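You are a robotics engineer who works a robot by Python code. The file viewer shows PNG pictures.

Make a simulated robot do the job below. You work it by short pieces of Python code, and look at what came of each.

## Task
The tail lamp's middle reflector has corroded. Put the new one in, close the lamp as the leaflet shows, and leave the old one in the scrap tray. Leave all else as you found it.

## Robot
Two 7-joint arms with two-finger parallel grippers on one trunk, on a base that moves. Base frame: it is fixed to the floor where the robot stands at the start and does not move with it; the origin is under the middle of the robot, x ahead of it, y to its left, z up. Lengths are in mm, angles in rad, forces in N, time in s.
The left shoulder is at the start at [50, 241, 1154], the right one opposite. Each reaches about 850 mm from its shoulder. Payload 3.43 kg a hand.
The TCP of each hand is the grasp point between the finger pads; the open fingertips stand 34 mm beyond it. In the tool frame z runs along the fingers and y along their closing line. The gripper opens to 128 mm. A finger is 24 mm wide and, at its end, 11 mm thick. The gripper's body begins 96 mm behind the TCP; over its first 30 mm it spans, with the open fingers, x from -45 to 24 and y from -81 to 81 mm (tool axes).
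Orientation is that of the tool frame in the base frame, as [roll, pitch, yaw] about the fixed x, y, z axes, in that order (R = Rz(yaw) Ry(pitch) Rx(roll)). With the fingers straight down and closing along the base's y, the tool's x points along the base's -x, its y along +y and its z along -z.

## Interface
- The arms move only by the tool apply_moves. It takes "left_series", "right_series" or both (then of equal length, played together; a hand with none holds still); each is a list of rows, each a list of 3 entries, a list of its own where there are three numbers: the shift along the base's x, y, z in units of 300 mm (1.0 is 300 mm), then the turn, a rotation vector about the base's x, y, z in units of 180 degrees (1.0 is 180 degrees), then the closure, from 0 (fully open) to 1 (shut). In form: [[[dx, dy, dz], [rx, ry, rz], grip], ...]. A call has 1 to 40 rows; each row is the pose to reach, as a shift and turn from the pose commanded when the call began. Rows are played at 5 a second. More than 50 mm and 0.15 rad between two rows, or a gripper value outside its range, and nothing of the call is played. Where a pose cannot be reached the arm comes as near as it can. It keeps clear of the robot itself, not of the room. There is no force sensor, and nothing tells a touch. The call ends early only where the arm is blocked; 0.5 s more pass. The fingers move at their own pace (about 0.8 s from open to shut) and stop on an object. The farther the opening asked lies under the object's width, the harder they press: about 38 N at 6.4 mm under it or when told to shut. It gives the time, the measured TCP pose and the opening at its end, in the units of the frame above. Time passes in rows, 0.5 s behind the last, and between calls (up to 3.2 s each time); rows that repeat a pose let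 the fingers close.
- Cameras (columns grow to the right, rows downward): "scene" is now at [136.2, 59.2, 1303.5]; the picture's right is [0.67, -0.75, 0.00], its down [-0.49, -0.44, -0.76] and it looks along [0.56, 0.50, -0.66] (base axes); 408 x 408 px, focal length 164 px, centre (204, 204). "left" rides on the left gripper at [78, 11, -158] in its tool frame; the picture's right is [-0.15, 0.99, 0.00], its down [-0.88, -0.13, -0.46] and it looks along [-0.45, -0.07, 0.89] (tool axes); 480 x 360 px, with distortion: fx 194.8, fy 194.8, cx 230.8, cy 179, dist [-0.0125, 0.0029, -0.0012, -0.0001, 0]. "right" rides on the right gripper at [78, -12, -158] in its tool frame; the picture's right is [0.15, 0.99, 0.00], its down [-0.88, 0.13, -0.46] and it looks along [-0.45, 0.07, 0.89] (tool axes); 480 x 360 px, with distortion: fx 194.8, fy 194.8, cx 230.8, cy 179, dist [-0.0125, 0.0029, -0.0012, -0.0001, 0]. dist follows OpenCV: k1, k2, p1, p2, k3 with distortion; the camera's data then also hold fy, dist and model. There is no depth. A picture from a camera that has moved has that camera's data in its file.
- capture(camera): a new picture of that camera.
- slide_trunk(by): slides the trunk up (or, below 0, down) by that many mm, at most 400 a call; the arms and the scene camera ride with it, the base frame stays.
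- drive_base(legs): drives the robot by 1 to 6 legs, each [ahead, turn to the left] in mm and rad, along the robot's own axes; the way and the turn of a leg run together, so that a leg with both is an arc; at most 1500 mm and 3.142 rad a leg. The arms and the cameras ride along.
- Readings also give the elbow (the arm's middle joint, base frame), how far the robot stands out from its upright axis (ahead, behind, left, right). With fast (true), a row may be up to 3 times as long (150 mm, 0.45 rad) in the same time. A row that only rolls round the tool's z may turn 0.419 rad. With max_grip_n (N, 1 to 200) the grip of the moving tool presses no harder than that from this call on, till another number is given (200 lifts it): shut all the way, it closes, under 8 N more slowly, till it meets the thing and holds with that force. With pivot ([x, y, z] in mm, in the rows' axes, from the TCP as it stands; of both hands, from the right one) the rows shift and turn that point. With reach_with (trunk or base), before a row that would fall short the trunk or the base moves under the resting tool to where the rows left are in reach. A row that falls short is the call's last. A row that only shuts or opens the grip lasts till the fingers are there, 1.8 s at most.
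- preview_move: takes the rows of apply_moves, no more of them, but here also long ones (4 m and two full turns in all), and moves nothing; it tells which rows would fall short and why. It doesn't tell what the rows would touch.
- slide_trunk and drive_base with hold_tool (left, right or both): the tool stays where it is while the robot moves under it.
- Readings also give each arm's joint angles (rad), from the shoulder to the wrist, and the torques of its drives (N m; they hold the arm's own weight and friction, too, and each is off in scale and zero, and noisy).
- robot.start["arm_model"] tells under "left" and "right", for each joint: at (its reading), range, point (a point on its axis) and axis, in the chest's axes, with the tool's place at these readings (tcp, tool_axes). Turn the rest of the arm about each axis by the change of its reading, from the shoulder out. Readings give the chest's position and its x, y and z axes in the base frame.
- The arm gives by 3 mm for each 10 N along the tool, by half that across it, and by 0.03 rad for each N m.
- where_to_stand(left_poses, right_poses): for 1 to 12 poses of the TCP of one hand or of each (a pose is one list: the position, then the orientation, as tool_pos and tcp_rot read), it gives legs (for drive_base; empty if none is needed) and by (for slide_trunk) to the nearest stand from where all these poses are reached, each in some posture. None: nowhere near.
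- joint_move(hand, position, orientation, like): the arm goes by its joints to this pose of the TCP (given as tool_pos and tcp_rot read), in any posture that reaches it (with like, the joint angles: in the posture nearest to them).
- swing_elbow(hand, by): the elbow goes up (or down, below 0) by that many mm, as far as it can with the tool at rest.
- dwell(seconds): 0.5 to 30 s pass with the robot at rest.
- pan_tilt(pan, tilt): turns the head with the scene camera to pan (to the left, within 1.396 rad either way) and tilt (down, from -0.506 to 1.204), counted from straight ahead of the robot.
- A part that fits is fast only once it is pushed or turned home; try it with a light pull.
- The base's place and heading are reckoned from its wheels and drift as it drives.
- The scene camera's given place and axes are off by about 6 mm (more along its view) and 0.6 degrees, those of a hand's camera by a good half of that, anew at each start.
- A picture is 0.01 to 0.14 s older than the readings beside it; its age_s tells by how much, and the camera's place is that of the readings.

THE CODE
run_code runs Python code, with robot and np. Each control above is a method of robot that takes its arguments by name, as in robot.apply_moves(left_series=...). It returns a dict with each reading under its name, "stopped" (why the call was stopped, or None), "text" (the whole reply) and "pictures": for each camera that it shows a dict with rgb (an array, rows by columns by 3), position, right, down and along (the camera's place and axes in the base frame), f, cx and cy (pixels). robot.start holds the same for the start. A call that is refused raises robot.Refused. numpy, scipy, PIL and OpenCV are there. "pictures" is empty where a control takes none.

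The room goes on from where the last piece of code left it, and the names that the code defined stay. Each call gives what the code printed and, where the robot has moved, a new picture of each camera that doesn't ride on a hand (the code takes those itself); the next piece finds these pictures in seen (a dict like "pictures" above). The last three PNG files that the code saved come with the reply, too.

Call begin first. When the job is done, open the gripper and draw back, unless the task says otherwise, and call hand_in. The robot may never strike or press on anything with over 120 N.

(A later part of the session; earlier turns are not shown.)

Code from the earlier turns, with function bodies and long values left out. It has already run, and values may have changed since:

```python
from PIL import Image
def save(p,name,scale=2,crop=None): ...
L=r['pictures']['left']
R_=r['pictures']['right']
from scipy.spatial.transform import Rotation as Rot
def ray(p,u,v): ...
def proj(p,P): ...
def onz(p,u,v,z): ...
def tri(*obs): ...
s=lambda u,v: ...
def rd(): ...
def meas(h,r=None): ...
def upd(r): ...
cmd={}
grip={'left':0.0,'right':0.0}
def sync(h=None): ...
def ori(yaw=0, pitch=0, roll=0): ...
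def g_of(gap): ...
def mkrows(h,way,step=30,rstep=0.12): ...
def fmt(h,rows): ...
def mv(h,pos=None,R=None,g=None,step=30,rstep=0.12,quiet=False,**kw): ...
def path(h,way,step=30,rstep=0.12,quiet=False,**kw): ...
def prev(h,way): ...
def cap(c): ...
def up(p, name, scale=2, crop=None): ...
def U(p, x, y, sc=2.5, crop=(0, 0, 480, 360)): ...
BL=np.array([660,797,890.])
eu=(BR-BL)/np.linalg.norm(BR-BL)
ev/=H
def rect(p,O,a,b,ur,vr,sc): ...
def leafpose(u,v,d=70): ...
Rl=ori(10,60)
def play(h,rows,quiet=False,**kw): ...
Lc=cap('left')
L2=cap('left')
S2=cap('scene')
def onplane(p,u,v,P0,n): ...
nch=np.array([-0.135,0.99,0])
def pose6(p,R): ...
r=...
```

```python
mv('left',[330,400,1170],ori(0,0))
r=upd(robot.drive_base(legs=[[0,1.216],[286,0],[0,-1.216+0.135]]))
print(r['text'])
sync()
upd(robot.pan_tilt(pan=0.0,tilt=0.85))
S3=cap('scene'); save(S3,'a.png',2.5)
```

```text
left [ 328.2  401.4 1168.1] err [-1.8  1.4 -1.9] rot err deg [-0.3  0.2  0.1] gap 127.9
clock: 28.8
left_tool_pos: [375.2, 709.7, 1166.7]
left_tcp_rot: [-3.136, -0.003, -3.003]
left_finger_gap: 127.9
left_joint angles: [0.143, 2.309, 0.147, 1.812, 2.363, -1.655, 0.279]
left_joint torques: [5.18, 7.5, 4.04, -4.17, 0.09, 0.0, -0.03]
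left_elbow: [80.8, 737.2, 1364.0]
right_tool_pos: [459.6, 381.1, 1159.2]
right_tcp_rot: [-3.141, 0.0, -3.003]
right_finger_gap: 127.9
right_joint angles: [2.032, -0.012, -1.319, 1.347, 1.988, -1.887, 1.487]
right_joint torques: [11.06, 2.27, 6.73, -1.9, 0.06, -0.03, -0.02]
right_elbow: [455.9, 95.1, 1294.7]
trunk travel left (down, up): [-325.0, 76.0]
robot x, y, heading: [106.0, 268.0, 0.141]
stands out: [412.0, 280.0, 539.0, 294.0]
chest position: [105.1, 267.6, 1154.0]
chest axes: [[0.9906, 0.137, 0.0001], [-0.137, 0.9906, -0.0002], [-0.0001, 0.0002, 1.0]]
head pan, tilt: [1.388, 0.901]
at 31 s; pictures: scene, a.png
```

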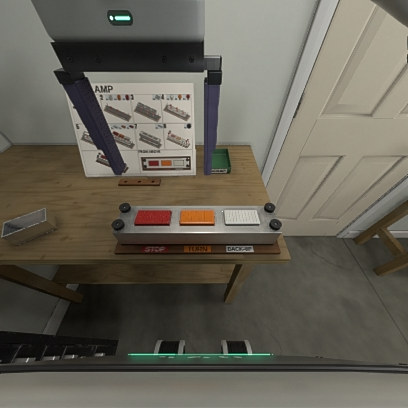

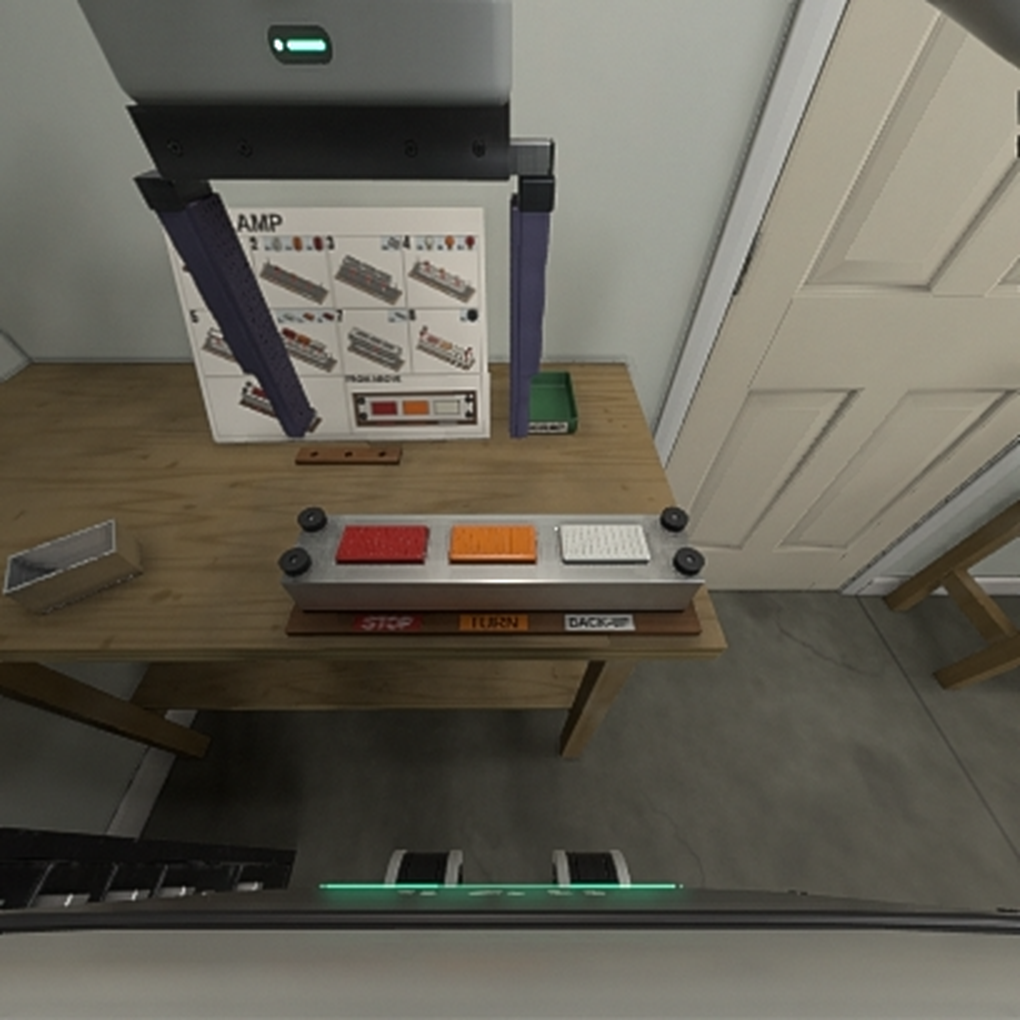

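```python
TH=7.9; O=np.array([483,341,0.])
def B(u,v,z):
    c,s_=np.cos(np.radians(TH)),np.sin(np.radians(TH)); return O+np.array([c*u-s_*v,s_*u+c*v,z])
def toB(P):
    P=np.array(P,float)-O; c,s_=np.cos(np.radians(TH)),np.sin(np.radians(TH))
    return np.stack([c*P[...,0]+s_*P[...,1],-s_*P[...,0]+c*P[...,1],P[...,2]],-1)
def oB(yaw=0,pitch=0,roll=0): return ori(TH+yaw,pitch,roll)
def capr(c):
    p=cap(c); 
    if c!='scene': p['tp'],p['tR']=meas(c)
    p['cam']=c; return p
mv('right',B(-20,0,1160),oB())
mv('right',B(10,-186,1060),oB())
mv('left',B(10,186,1060),oB())
Ra=capr('right'); La=capr('left'); up(La,'a.png',2.5); up(Ra,'b.png',2.5)
print(rd()['text'])
```

```text
right [ 462.6  339.4 1160.2] err [-0.6  1.1  0.2] rot err deg [ 0.  0. -0.] gap 127.9
right [ 519.9  158.9 1061.4] err [1.4 0.8 1.4] rot err deg [-0.   0.1 -0. ] gap 127.9
left [ 467.9  527.  1061.6] err [0.6 0.4 1.6] rot err deg [ 0.3 -0.1  0.2] gap 127.9
clock: 35.8
left_tool_pos: [467.9, 527.0, 1061.6]
left_tcp_rot: [3.137, 0.002, -3.001]
left_finger_gap: 127.9
left_joint angles: [-0.639, 2.424, 0.894, 1.957, 2.192, -1.381, 0.941]
left_joint torques: [9.89, 2.55, 4.24, -3.5, 0.13, 0.01, -0.05]
left_elbow: [249.7, 726.3, 1341.3]
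right_tool_pos: [519.8, 159.0, 1061.6]
right_tcp_rot: [-3.14, 0.002, -3.004]
right_finger_gap: 127.9
right_joint angles: [1.913, 0.742, -1.506, 1.925, 1.913, -1.756, 1.223]
right_joint torques: [9.65, -0.41, 6.88, -1.67, 0.08, 0.05, -0.06]
right_elbow: [438.8, -124.1, 1234.0]
left joints allow a turn about the tool's z of: [4.014, -2.094]
trunk travel left (down, up): [-325.0, 76.0]
robot x, y, heading: [106.0, 268.0, 0.141]
stands out: [442.0, 280.0, 505.0, 496.0]
chest position: [105.0, 268.7, 1153.6]
chest axes: [[0.9906, 0.1366, 0.0001], [-0.1366, 0.9906, -0.0001], [-0.0001, 0.0, 1.0]]
head pan, tilt: [0.002, 0.848]
at 36 s; pictures: scene, a.png, b.png
```

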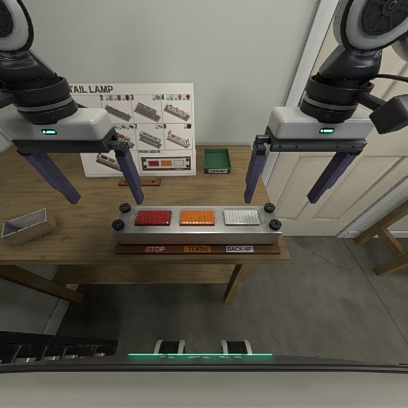

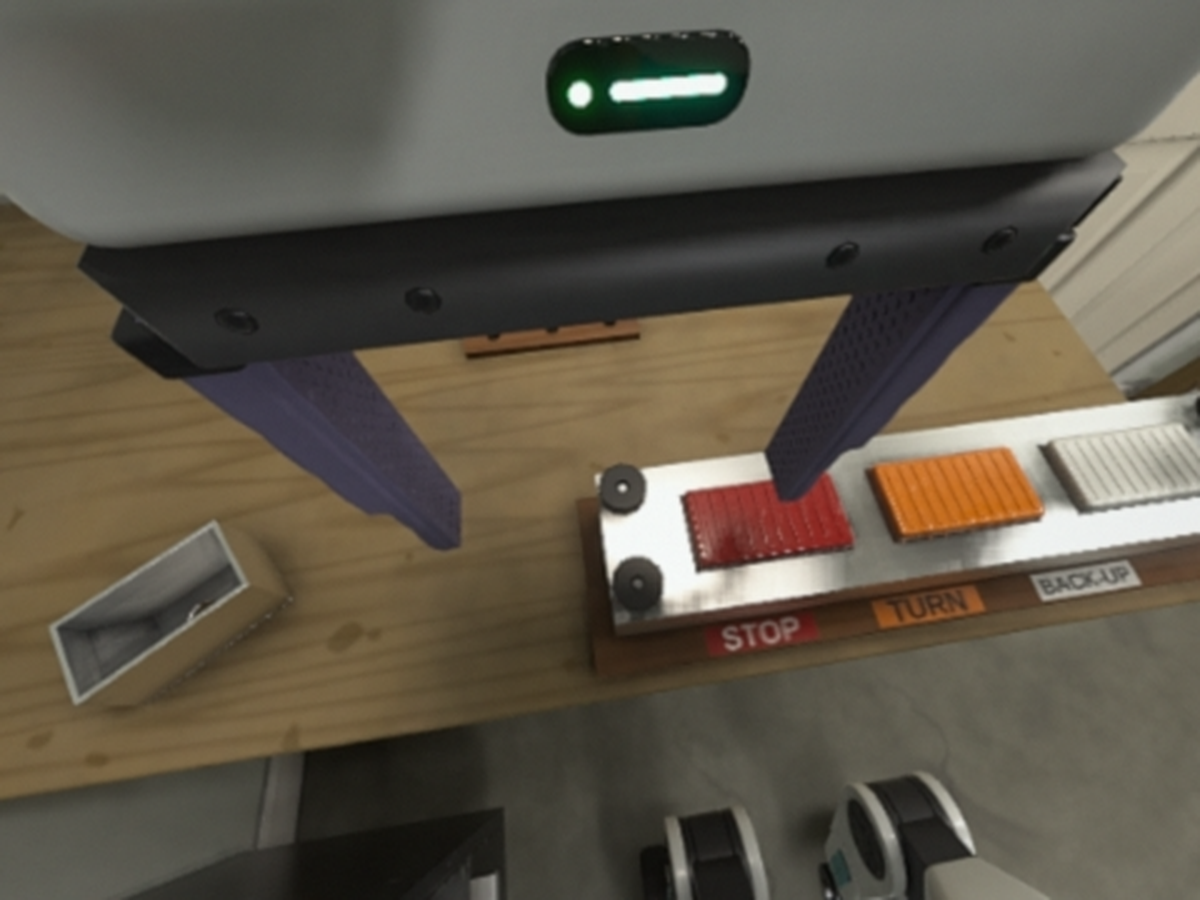

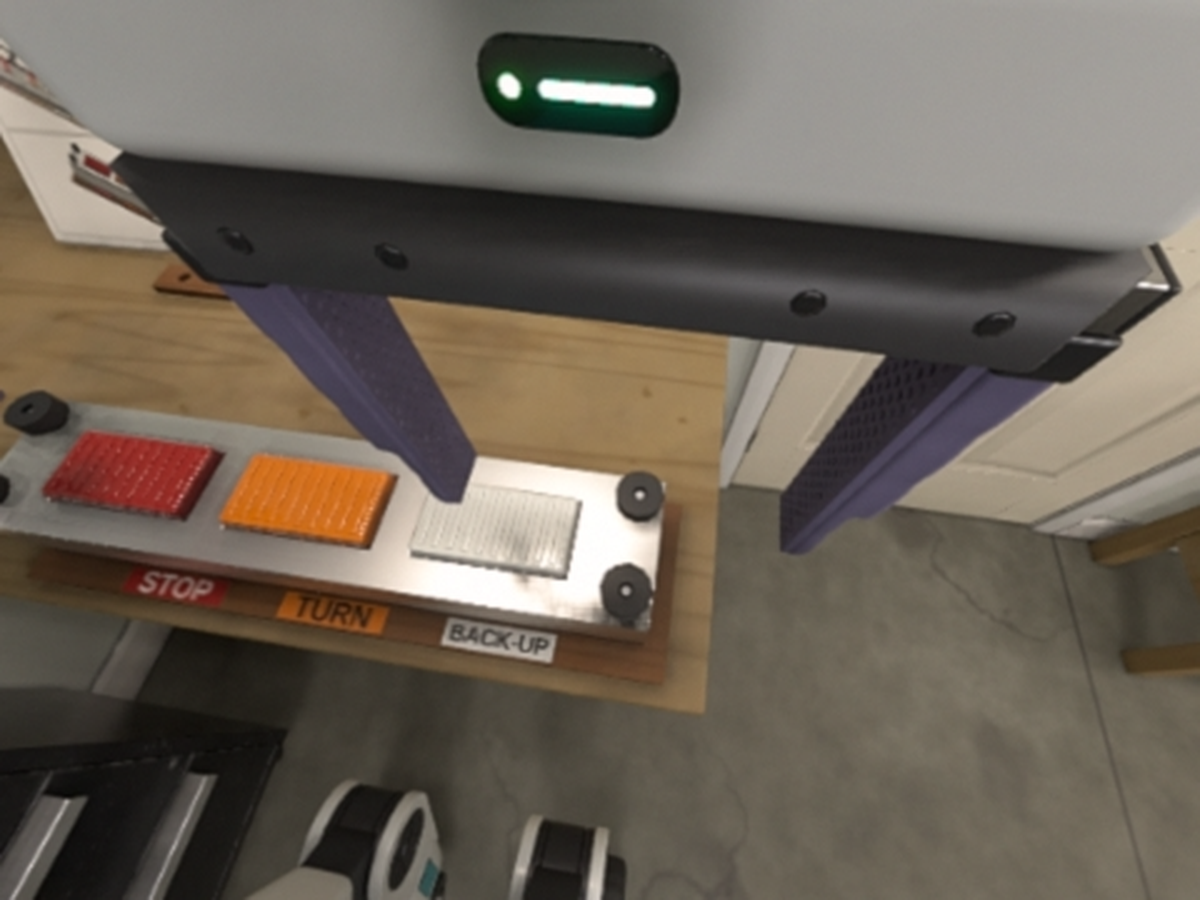

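```python
cal={'left':[La],'right':[Ra]}
for h,sg in (('left',1),('right',-1)):
    v0=186*sg
    poses=[(B(0,v0,1035),oB(0)),(B(0,v0,1035),oB(-60*sg)),(B(0,v0,1035),oB(-120*sg)),(B(0,v0,1035),oB(-170*sg)),(B(0,v0,1060),oB(-90*sg)),(B(0,v0,1060),oB(0)),(B(0,v0,1035),oB(60*sg)),(B(0,v0,1040),oB(100*sg)),
           (B(0,v0,1060),oB(0,25)),(B(10,v0,1060),oB(0,-15)),(B(0,v0,1070),oB(0,0,-25*sg)),(B(0,v0,1070),oB(0,0,15*sg)),(B(20,v0,1110),oB(0))]
    for p,R in poses:
        try:
            mv(h,p,R,quiet=True,rstep=0.14)
        except RuntimeError as e:
            print(h,e); continue
        upd(robot.dwell(seconds=0.5))
        cal[h].append(capr(h))
    print(rd()[h+'_joint angles'])
for h in cal:
    ims=[]
    for p in cal[h]:
        q=proj(p,B(0,186 if h=='left' else -186,975))[0].astype(int)
        ims.append(np.array(Image.fromarray(p['rgb']).crop((q[0]-50,q[1]-50,q[0]+50,q[1]+50)).resize((250,250),Image.LANCZOS)))
    while len(ims)%5: ims.append(ims[0]*0)
    Image.fromarray(np.vstack([np.hstack(ims[i:i+5]) for i in range(0,len(ims),5)])).save(h+'.png')
```

```text
[-0.733, 2.398, 1.126, 1.817, 2.178, -1.604, 0.941]
[2.121, 0.7, -1.639, 1.799, 2.053, -1.751, 1.133]
at 94 s; pictures: scene, left.png, right.png
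```

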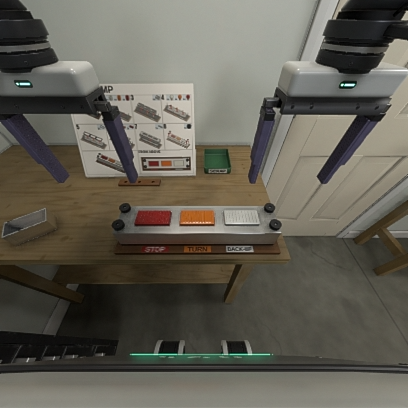

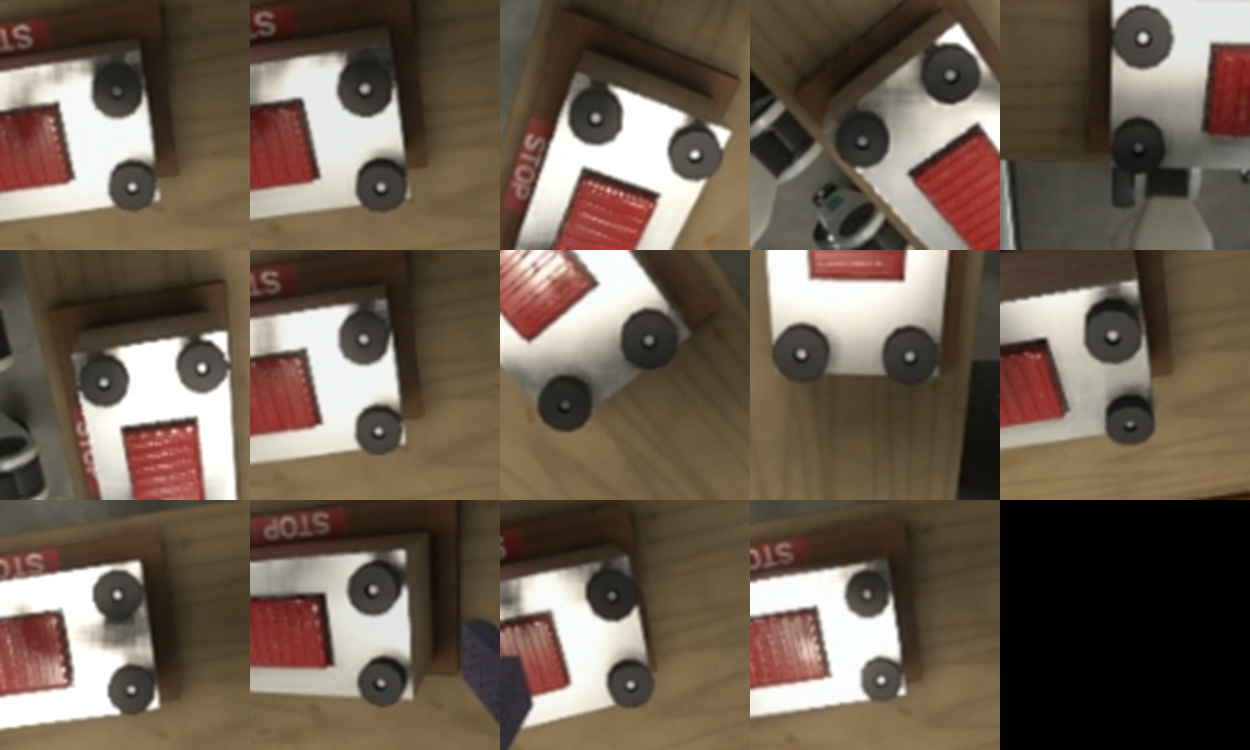

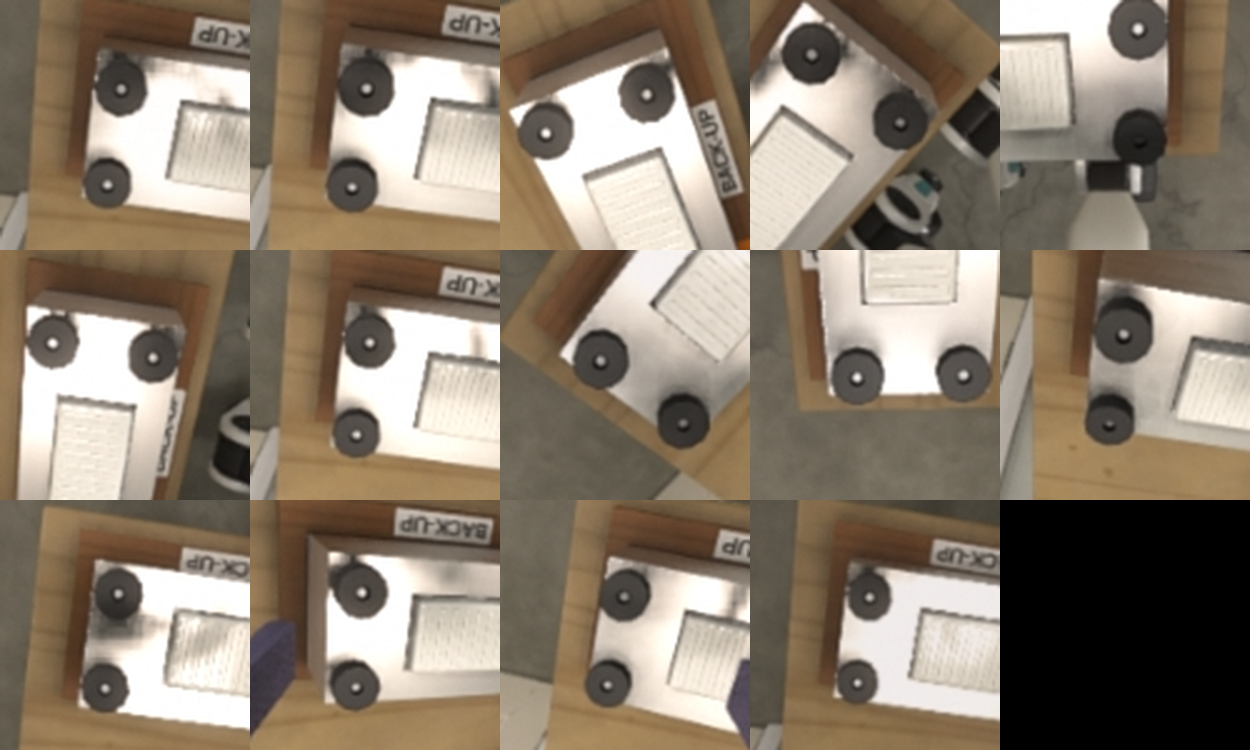

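```python
from scipy.optimize import least_squares
from scipy import ndimage as ndi
clk={'left':[((116,91),(132,187)),((365,89),(381,187)),((596,118),(695,155)),((861,140),(950,75)),((1138,148),(1142,37)),((104,382),(202,368)),((364,339),(379,431)),((649,341),(565,405)),((910,356),(801,354)),((1112,337),(1130,424)),((117,595),(131,690)),((372,590),(380,684)),((612,595),(631,686)),((867,594),(881,680))],
'right':[((121,89),(107,185)),((367,89),(352,187)),((647,94),(546,133)),((900,123),(812,55)),((1139,143),(1138,29)),((153,357),(53,342)),((370,343),(356,434)),((600,361),(683,423)),((857,378),(964,375)),((1123,335),(1109,423)),((118,594),(105,688)),((362,593),(355,688)),((624,597),(607,685)),((870,597),(857,683))]}
def dot(p,u,v,r=2.6):
    g=p['rgb'].astype(float).mean(2)
    for it in range(4):
        x0,y0=int(round(u)),int(round(v)); yy,xx=np.mgrid[y0-4:y0+5,x0-4:x0+5]
        w=g[y0-4:y0+5,x0-4:x0+5]; m=np.hypot(xx-u,yy-v)<r+0.5
        lo=np.percentile(w,60); hi=w[m].max()
        ww=np.clip(w-(lo+0.25*(hi-lo)),0,None)*m
        u,v=(ww*xx).sum()/ww.sum(),(ww*yy).sum()/ww.sum()
    return u,v
obs={}
for h in cal:
    obs[h]=[]
    for i,(p,cs) in enumerate(zip(cal[h],clk[h])):
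        q=proj(p,B(0,186 if h=='left' else -186,975))[0].astype(int)
        for k,(x,y) in enumerate(cs):
            u=q[0]-50+(x-250*(i%5)+.5)/2.5-.5; v=q[1]-50+(y-250*(i//5)+.5)/2.5-.5
            obs[h].append((p,k,np.array(dot(p,u,v))))
def corr(p,c):
    # c: shift (3) and turn (3) of the camera in its own axes
    M=np.stack([p['right'],p['down'],p['along']],1); u_,s_,vt=np.linalg.svd(M); M=u_@vt
    M2=M@Rot.from_rotvec(c[3:6]).as_matrix(); q=dict(p)
    q['position']=p['position']+M@c[:3]; q['right'],q['down'],q['along']=M2.T
    return q
CC={}
for h in cal:
    sg=1 if h=='left' else -1
    def res(x):
        out=[ (proj(corr(p,x[:6]),x[6+3*k:9+3*k])[0]-uv)/0.4 for p,k,uv in obs[h]]
        return np.concatenate(out+[x[:3]/3,x[3:6]/0.006])
    x0=np.r_[np.zeros(6),B(-26,186*sg,975),B(26,186*sg,975)]
    sol=least_squares(res,x0,x_scale=[1,1,1,.003,.003,.003]+[1]*6); x=sol.x
    sd=np.sqrt(np.diag(np.linalg.inv(sol.jac.T@sol.jac)))
    CC[h]=x[:6]
    with np.printoptions(precision=2):
        print(h,x[:3],np.degrees(x[3:6]),'rms px',np.sqrt(np.mean(sol.fun[:-6]**2))*0.4,'sd',sd)
        print(toB(x[6:9]),toB(x[9:12])); print((sol.fun[:-6]*0.4).reshape(-1,4))
```

```text
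left [-0.34  0.27  4.08] [-0.37 -0.25  0.02] rms px 0.3709076852886184 sd [0.99 1.15 1.9  0.   0.   0.   0.24 0.19 1.16 0.44 0.21 1.19]
[-14.81 180.75 967.86] [ 37.47 180.82 967.81]
[[-0.14  0.12 -0.12  0.19]
 [-0.21  0.16 -0.22  0.08]
 [ 0.19 -0.97  0.25 -0.89]
 [-0.15  0.53 -0.25  0.75]
 [ 0.47  0.18  0.57  0.17]
 [-0.12 -0.76 -0.13 -0.77]
 [ 0.41  0.94  0.4   0.81]
 [ 0.01 -0.46 -0.26 -0.21]
 [ 0.08  0.11 -0.09  0.16]
 [ 0.09 -0.04  0.15 -0.31]
 [-0.27  0.07 -0.18  0.14]
 [-0.38 -0.1  -0.24 -0.09]
 [-0.07 -0.17 -0.01 -0.08]
 [ 0.14  0.26  0.03  0.28]]
right [0.58 0.78 3.49] [-0.42  0.02 -0.65] rms px 0.5413998994906005 sd [1.01 1.17 1.93 0.   0.   0.   0.23 0.19 1.18 0.46 0.22 1.21]
[ -11.91 -191.73  965.6 ] [  41.07 -191.33  965.59]
[[-0.71  0.96 -0.6   0.79]
 [ 0.87  0.45  0.98  0.47]
 [-0.13  0.55  0.06  0.29]
 [ 1.   -0.74  1.03 -0.91]
 [ 0.29 -0.38  0.04 -0.27]
 [-0.41  0.25 -0.37  0.19]
 [ 0.26  0.06  0.33  0.12]
 [-0.12 -0.4  -0.01 -0.35]
 [-1.08 -0.07 -1.3  -0.04]
 [-0.91  0.1  -0.68  0.12]
 [-0.05  0.63 -0.11  0.75]
 [ 0.32 -0.55  0.38 -0.48]
 [ 0.31 -0.71  0.15 -0.3 ]
 [ 0.26 -0.24  0.21 -0.1 ]]
at 94 s; pictures: none, as the robot has not moved
```

```python
O=B(13,-5.4,0); TH=8.4
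def capr(c):
    p=cap(c)
    if c!='scene':
        p['tp'],p['tR']=meas(c); p['raw']={k:p[k] for k in ('position','right','down','along')}; p=corr(p,CC[c])
    p['cam']=c; return p
for h in cal: cal[h]=[corr(p,CC[h]) for p in cal[h]]
from PIL import ImageDraw
def EB():
    return B(1,0,0)-B(0,0,0),B(0,1,0)-B(0,0,0),np.array([0,0,1.])
def grid(im,ar,br,sc,st=10,flip=False):
    im=Image.fromarray(im); d=ImageDraw.Draw(im,'RGBA')
    for a in np.arange(np.ceil(ar[0]/st)*st,ar[1],st):
        x=(a-ar[0])*sc; d.line([(x,0),(x,im.height)],fill=(0,255,255,45)); d.text((x+2,2),'%d'%(-a if flip else a),fill=(255,255,0,255))
    for b in np.arange(np.ceil(br[0]/st)*st,br[1],st):
        y=(br[1]-b)*sc; d.line([(0,y),(im.width,y)],fill=(0,255,255,45)); d.text((2,y+1),'%d'%b,fill=(255,255,0,255))
    return np.array(im)
def top(p,z,ur,vr,sc=5,st=10):
    eu_,ev_,ez=EB(); ar=(-vr[1],-vr[0])
    return grid(rect(p,B(0,0,z),-ev_,eu_,ar,ur,sc),ar,ur,sc,st,True)
def front(p,u,vr,zr,sc=5,st=10):
    eu_,ev_,ez=EB(); ar=(-vr[1],-vr[0])
    return grid(rect(p,B(u,0,0),-ev_,ez,ar,zr,sc),ar,zr,sc,st,True)
def side(p,v,ur,zr,sc=5,st=10):
    eu_,ev_,ez=EB()
    return grid(rect(p,B(0,v,0),eu_,ez,ur,zr,sc),ur,zr,sc,st,False)
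def sv(name,*ims,vert=False):
    if vert:
        w=max(i.shape[1] for i in ims); ims=[np.pad(i,((0,0),(0,w-i.shape[1]),(0,0))) for i in ims]; a=np.vstack(ims)
    else:
        w=max(i.shape[0] for i in ims); ims=[np.pad(i,((0,w-i.shape[0]),(0,0),(0,0))) for i in ims]; a=np.hstack(ims)
    Image.fromarray(a).save(name)
prev('left',[(B(0,240,1080),oB(-90,0)),(B(0,250,1010),oB(-90,50))])
path('left',[(B(0,240,1080),oB(-90,0)),(B(0,250,1010),oB(-90,50))])
Ls=capr('left'); up(Ls,'a.png',2.5)
sv('b.png',side(Ls,186,(-70,70),(900,990),6),side(Ls,200,(-70,70),(870,990),6))
sv('c.png',top(cal['left'][1],957,(-60,60),(110,230),4),top(cal['left'][2],957,(-60,60),(110,230),4),top(cal['left'][9],957,(-60,60),(110,230),4))
```

```text
every row is in reach
left [ 461.2  585.4 1012.6] err [1.1 0.6 2.6] rot err deg [-0.1 -0.1  0.1] gap 127.9
at 99 s; pictures: scene, a.png, b.png, c.png
```

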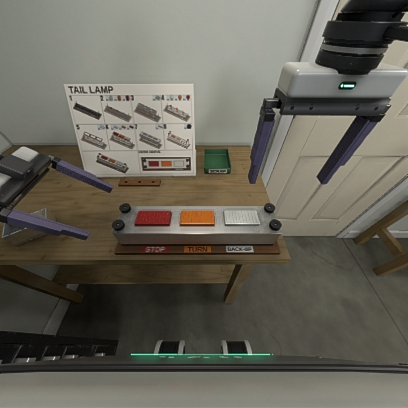

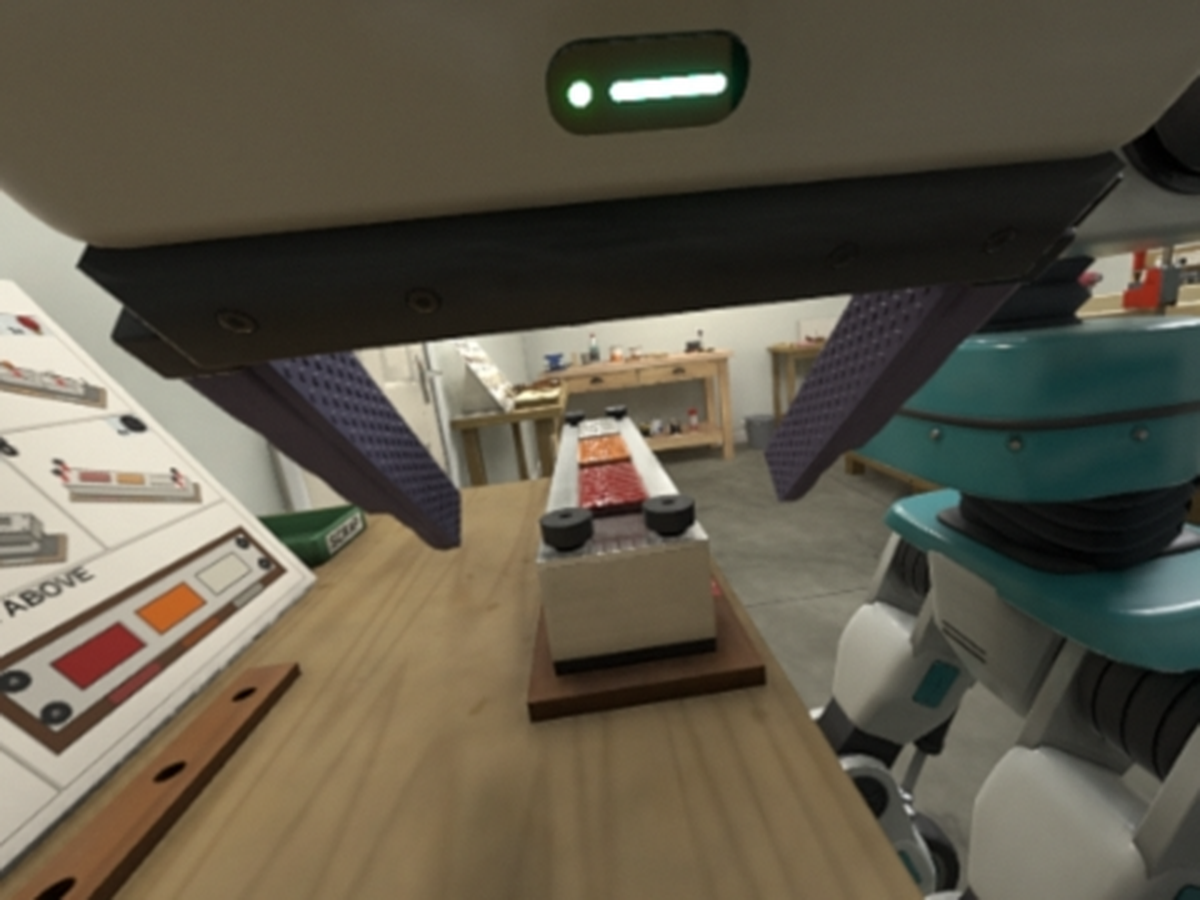

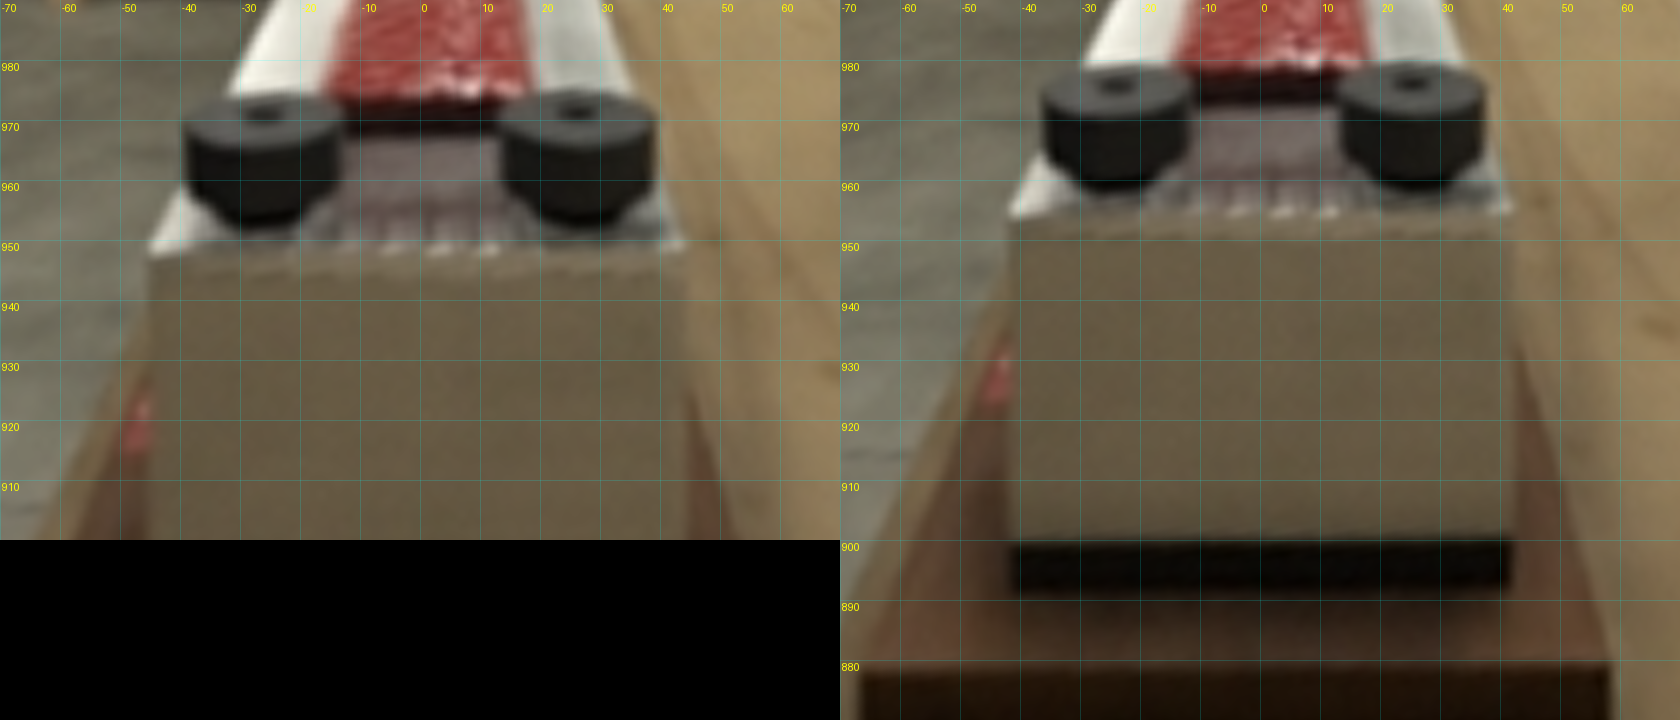

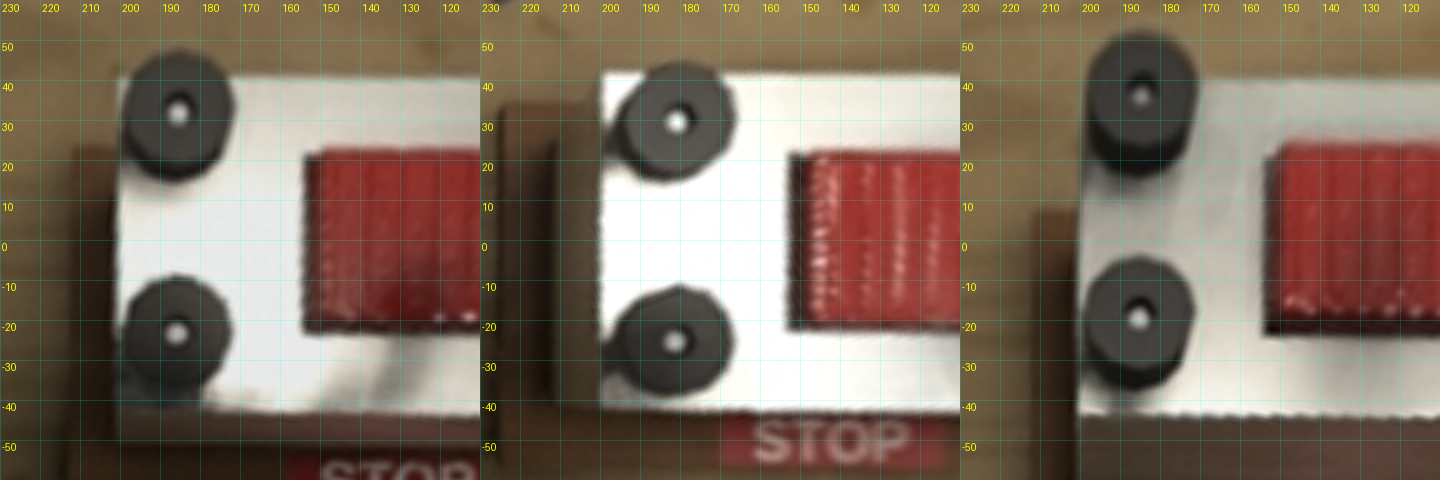

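```python
ST={'LF':B(-26.2,186.2,0),'LB':B(26.2,186.2,0),'RF':B(-26.5,-186.2,0),'RB':B(26.5,-186.2,0)}
def Z(P,z): return np.array([P[0],P[1],z],float)
def settle(h,pos=None,R=None,n=2,tol=0.35):
    # trim the command so that the measured pose meets the goal (free air only)
    gp=np.array(pos,float); gR=R
    for i in range(n):
        p,Rm=meas(h); e=gp-p; er=(gR*Rm.inv())
        if np.linalg.norm(e)<tol and er.magnitude()<0.003: break
        mv(h,cmd[h][0]+e,er*cmd[h][1],quiet=True)
    p,Rm=meas(h)
    with np.printoptions(precision=2): print(h,'at',toB(p),'off',toB(p)-toB(gp),np.degrees((Rm*gR.inv()).as_rotvec()),'gap',rd()[h+'_finger_gap'])
def go(h,pos,R,g=None,**kw):
    mv(h,pos,R,g,quiet=True,**kw); settle(h,pos,R)
def mark(p,pts,name,sc=6,half=50,center=None,ret=False):
    q=proj(p,pts); c=(q.mean(0) if center is None else proj(p,center)[0]).astype(int)
    box=(c[0]-half,c[1]-half,c[0]+half,c[1]+half)
    im=Image.fromarray(p['rgb']).crop(box).resize((2*half*sc,2*half*sc),Image.LANCZOS); d=ImageDraw.Draw(im)
    for x,y in q:
        x=(x-box[0]+.5)*sc;y=(y-box[1]+.5)*sc; d.line([(x-4,y),(x+4,y)],fill=(0,255,0)); d.line([(x,y-4),(x,y+4)],fill=(0,255,0))
    im=np.array(im.rotate(180) if p['cam']!='scene' else im)
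    if name: Image.fromarray(im).save(name)
    return im
path('left',[(B(0,240,1080),oB(-90,0)),(Z(ST['LF'],1030),oB(0),g_of(40))],quiet=True)
go('left',Z(ST['LF'],1015),oB(0))
p=capr('left'); gap=rd()['left_finger_gap']
pts=[p['tp']+p['tR'].apply([x,y,34]) for x in (-12,12) for y in (-gap/2,gap/2,-gap/2-11,gap/2+11)]+[Z(ST['LF'],967.8),Z(ST['LB'],967.8)]
mark(p,pts,'a.png',8,60);
print(rd()['text'])
```

```text
left at [ -25.51  185.38 1014.7 ] off [ 0.69 -0.82 -0.3 ] [ 0.05  0.3  -0.06] gap 39.5
clock: 105.3
left_tool_pos: [444.3, 517.1, 1014.7]
left_tcp_rot: [3.14, -0.005, -2.996]
left_finger_gap: 39.5
left_joint angles: [-0.663, 2.405, 0.84, 2.1, 2.124, -1.26, 1.037]
left_joint torques: [9.54, 2.71, 4.2, -3.03, 0.02, 0.04, 0.01]
left_elbow: [250.0, 731.5, 1335.4]
right_tool_pos: [529.5, 157.6, 1111.5]
right_tcp_rot: [3.139, -0.004, -3.006]
right_finger_gap: 127.9
right_joint angles: [2.124, 0.698, -1.639, 1.798, 2.054, -1.752, 1.133]
right_joint torques: [10.12, -1.4, 7.12, -2.22, 0.16, 0.08, -0.04]
right_elbow: [423.6, -114.4, 1284.6]
left joints allow a turn about the tool's z of: [4.189, -2.094]
trunk travel left (down, up): [-325.0, 76.0]
robot x, y, heading: [106.0, 268.0, 0.141]
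stands out: [451.0, 280.0, 510.0, 487.0]
chest position: [104.7, 268.2, 1154.1]
chest axes: [[0.9906, 0.1366, -0.0001], [-0.1366, 0.9906, 0.0001], [0.0001, -0.0001, 1.0]]
head pan, tilt: [0.002, 0.848]
at 105 s; pictures: scene, a.png
```

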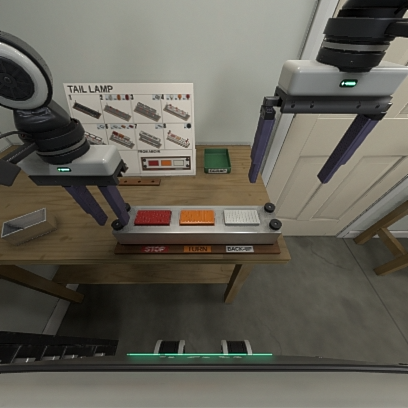

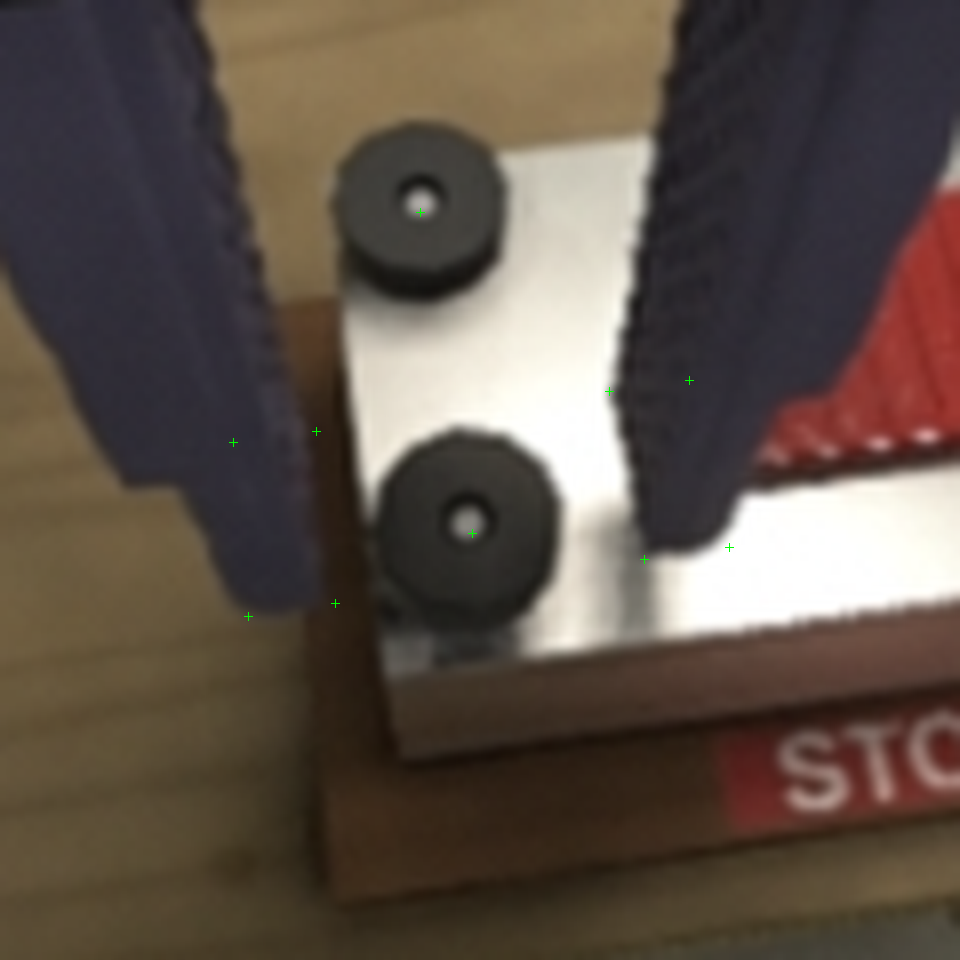

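```python
def st(h,tag=''):
    p,Rm=meas(h)
    with np.printoptions(precision=2): print(tag,h,'at',toB(p),'lag',toB(p)-toB(cmd[h][0]),np.degrees((Rm*cmd[h][1].inv()).as_rotvec()),'gap',rd()[h+'_finger_gap'],'tq',rd()[h+'_joint torques'])
def rel(h,du=0,dv=0,dz=0,yaw=0,g=None,**kw):
    mv(h,cmd[h][0]+B(du,dv,dz)-B(0,0,0),Rot.from_euler('z',yaw,degrees=True)*cmd[h][1],g,quiet=True,**kw)
def close(h,N=20,g=1.0):
    mv(h,None,None,g,quiet=True,max_grip_n=N)
    upd(robot.dwell(seconds=0.6))
def zoom(p,P,half=50,sc=6):
    return mark(p,np.array([P]),None,sc,half)
go('left',Z(ST['LF'],993),oB(0),step=10); st('left','down')
close('left',15); st('left','closed'); p1=capr('left')
rel('left',dz=5,step=2); st('left','pull 5'); p2=capr('left')
sv('a.png',zoom(p1,Z(ST['LF'],967.8)),zoom(p2,Z(ST['LF'],967.8)))
```

```text
left at [-26.05 185.86 994.6 ] off [ 0.15 -0.34  1.6 ] [ 0.06 -0.17 -0.06] gap 39.5
down left at [-26.05 185.86 994.6 ] lag [ 0.44 -1.12  2.2 ] [ 0.17 -0.03 -0.17] gap 39.5 tq [9.17, 3.3, 4.48, -3.23, 0.16, -0.12, -0.08]
closed left at [-25.37 185.66 994.4 ] lag [ 1.12 -1.32  2.  ] [-0.01 -0.12 -0.12] gap 26.3 tq [9.34, 2.76, 3.68, -3.18, -0.23, -0.62, -0.04]
pull 5 left at [-25.27 185.65 994.5 ] lag [ 1.22 -1.33 -2.9 ] [ 0.02  0.12 -0.23] gap 26.3 tq [12.12, 2.65, 5.7, -5.29, -0.51, -1.0, -0.08]
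at 110 s; pictures: scene, a.png
```

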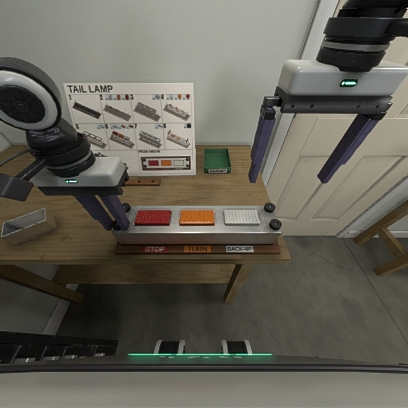

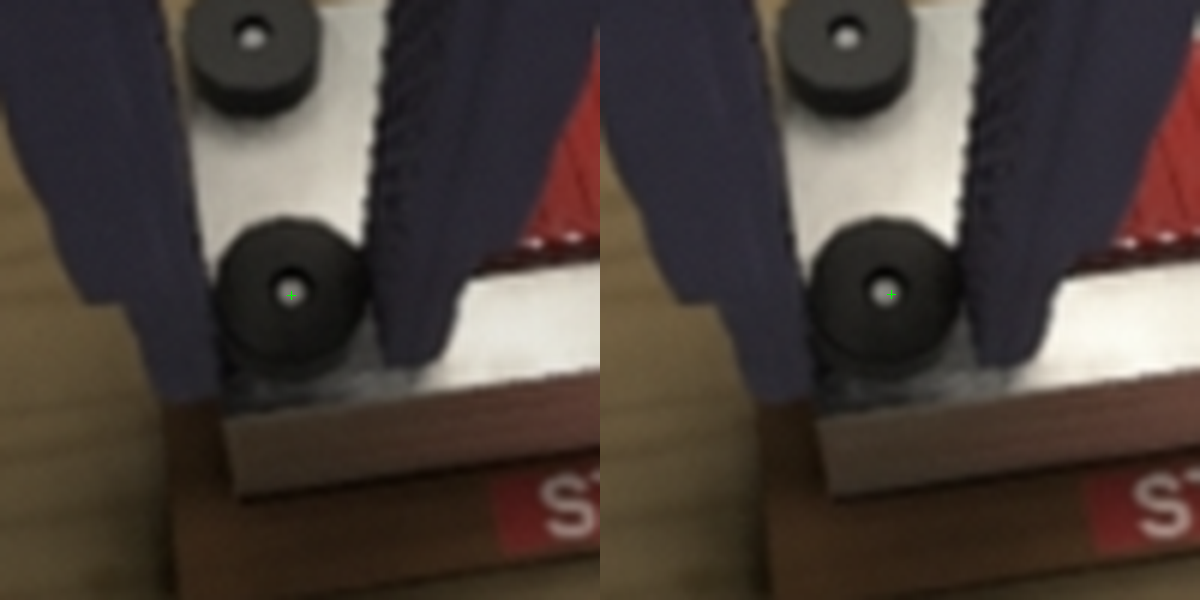

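```python
rel('left',dz=3,step=1); st('left','pull 8'); p3=capr('left')
sv('a.png',zoom(p1,Z(ST['LF'],967.8)),zoom(p3,Z(ST['LF'],967.8)))
```

```text
pull 8 left at [-26.5  185.52 996.1 ] lag [-0.01 -1.45 -4.3 ] [-0.24  0.25 -0.17] gap 26.1 tq [13.34, 2.5, 6.66, -5.73, -0.41, -1.14, -0.07]
at 111 s; pictures: scene, a.png
```

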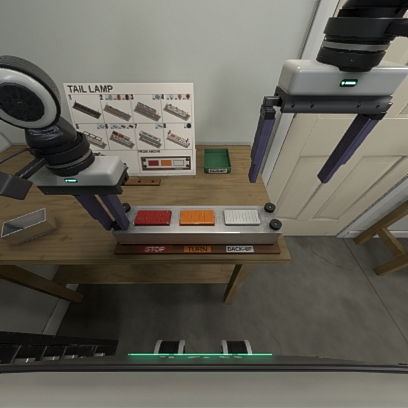

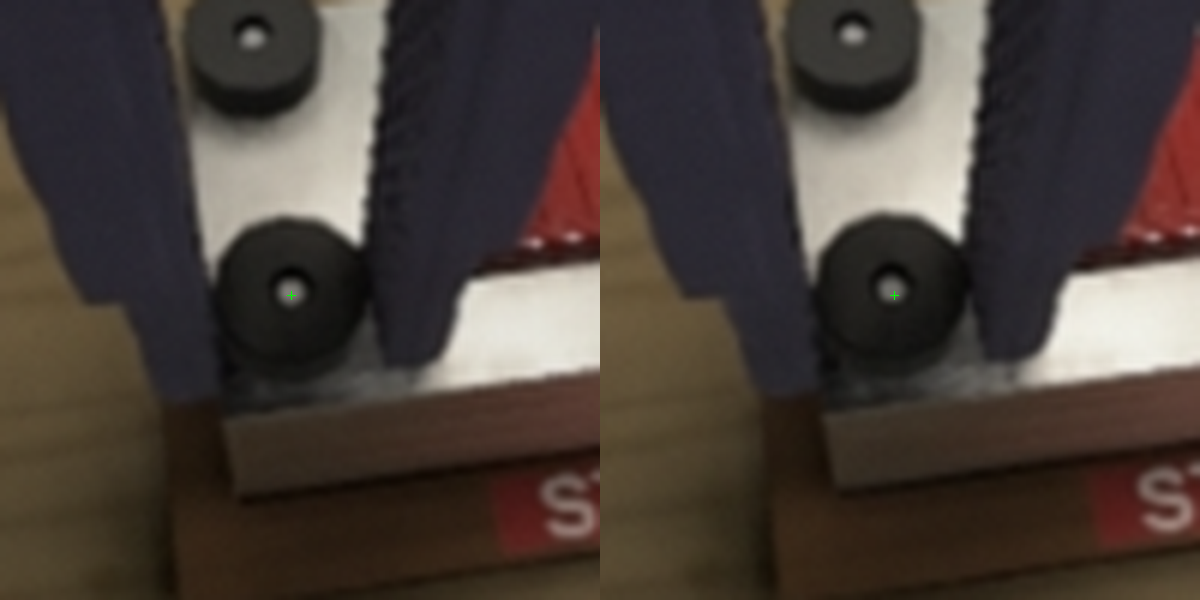

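```python
rel('left',dz=3,step=1); st('left','pull 11'); p4=capr('left')
def crop(p,box,sc=10): return np.array(Image.fromarray(p['rgb']).crop(box).resize(((box[2]-box[0])*sc,(box[3]-box[1])*sc),Image.BICUBIC).rotate(180))
def gam(a,g=0.6): return (255*(a/255.)**g).astype(np.uint8)
q=proj(p1,Z(ST['LF'],967.8))[0].astype(int); box=(q[0]-25,q[1]-35,q[0]+25,q[1]+55)
sv('a.png',*[gam(crop(p,box,8)) for p in (p1,p2,p3,p4)])
```

```text
pull 11 left at [-26.32 185.4  999.7 ] lag [ 0.17 -1.58 -3.7 ] [-0.12  0.27 -0.17] gap 26.7 tq [13.75, 1.75, 6.41, -5.55, -0.35, -0.99, -0.07]
at 112 s; pictures: scene, a.png
```

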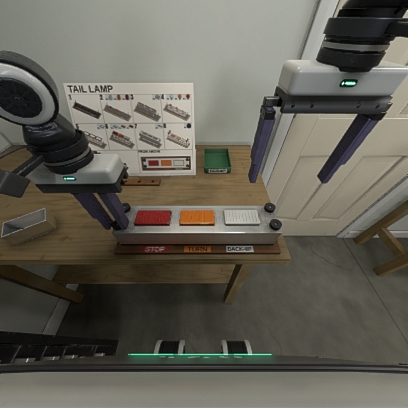

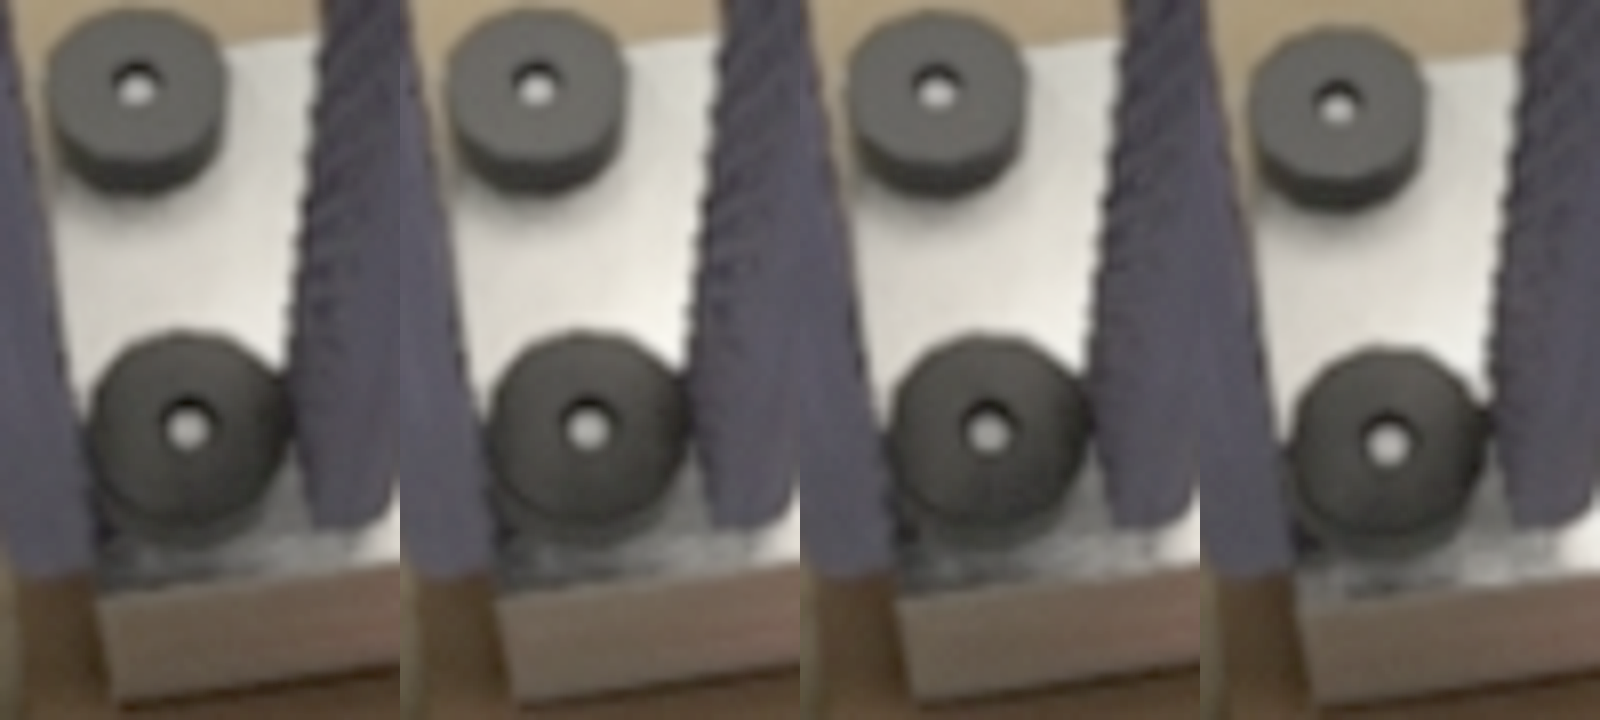

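```python
def yawpath(h,pos,y0,y1,n=None):
    n=n or max(1,int(np.ceil(abs(y1-y0)/90)))
    return [(pos,oB(y0+(y1-y0)*i/n)) for i in range(1,n+1)]
def opn(h,gap,**kw):
    mv(h,None,None,g_of(gap),quiet=True,**kw)
opn('left',40)
mv('left',Z(ST['LF'],1012),oB(0),quiet=True)
path('left',yawpath('left',Z(ST['LF'],1012),0,-180),rstep=0.14,quiet=True)
mv('left',Z(ST['LF'],991.5),oB(-180),step=8,quiet=True); st('left','down')
close('left',40); st('left','closed'); ps=[capr('left')]
for i in range(4):
    rel('left',yaw=15,rstep=0.09); st('left','turn %d'%(15*i+15)); ps.append(capr('left'))
sv('a.png',*[gam(crop(p,box,6)) for p in ps])
```

```text
down left at [-25.26 185.74 994.1 ] lag [ 0.94 -0.46  2.6 ] [0.09 0.01 0.02] gap 40.3 tq [9.52, 2.24, 4.94, -2.16, 0.04, 0.01, 0.01]
closed left at [-25.35 185.76 994.2 ] lag [ 0.85 -0.44  2.7 ] [0.09 0.01 0.02] gap 25.8 tq [9.53, 2.53, 5.01, -2.44, 0.11, 0.0, -0.05]
turn 15 left at [-25.3  185.45 994.2 ] lag [ 0.9  -0.75  2.7 ] [ 0.14  0.06 -0.2 ] gap 25.8 tq [9.9, 3.04, 4.57, -2.38, 0.13, -0.08, 0.11]
turn 30 left at [-25.13 185.22 994.2 ] lag [ 1.07 -0.98  2.7 ] [ 0.07  0.06 -0.24] gap 25.8 tq [9.44, 1.64, 4.06, -3.01, -0.06, -0.52, 0.11]
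turn 45 left at [-26.35 183.78 991.8 ] lag [-0.15 -2.42  0.3 ] [ 0.01  0.11 -0.11] gap 25.8 tq [10.03, 2.61, 3.85, -2.98, -0.21, -0.64, 0.08]
turn 60 left at [-26.07 183.64 991.8 ] lag [ 0.13 -2.56  0.3 ] [0.14 0.04 0.18] gap 25.8 tq [9.38, 2.7, 3.44, -2.76, -0.14, -0.5, 0.07]
at 125 s; pictures: scene, a.png
```

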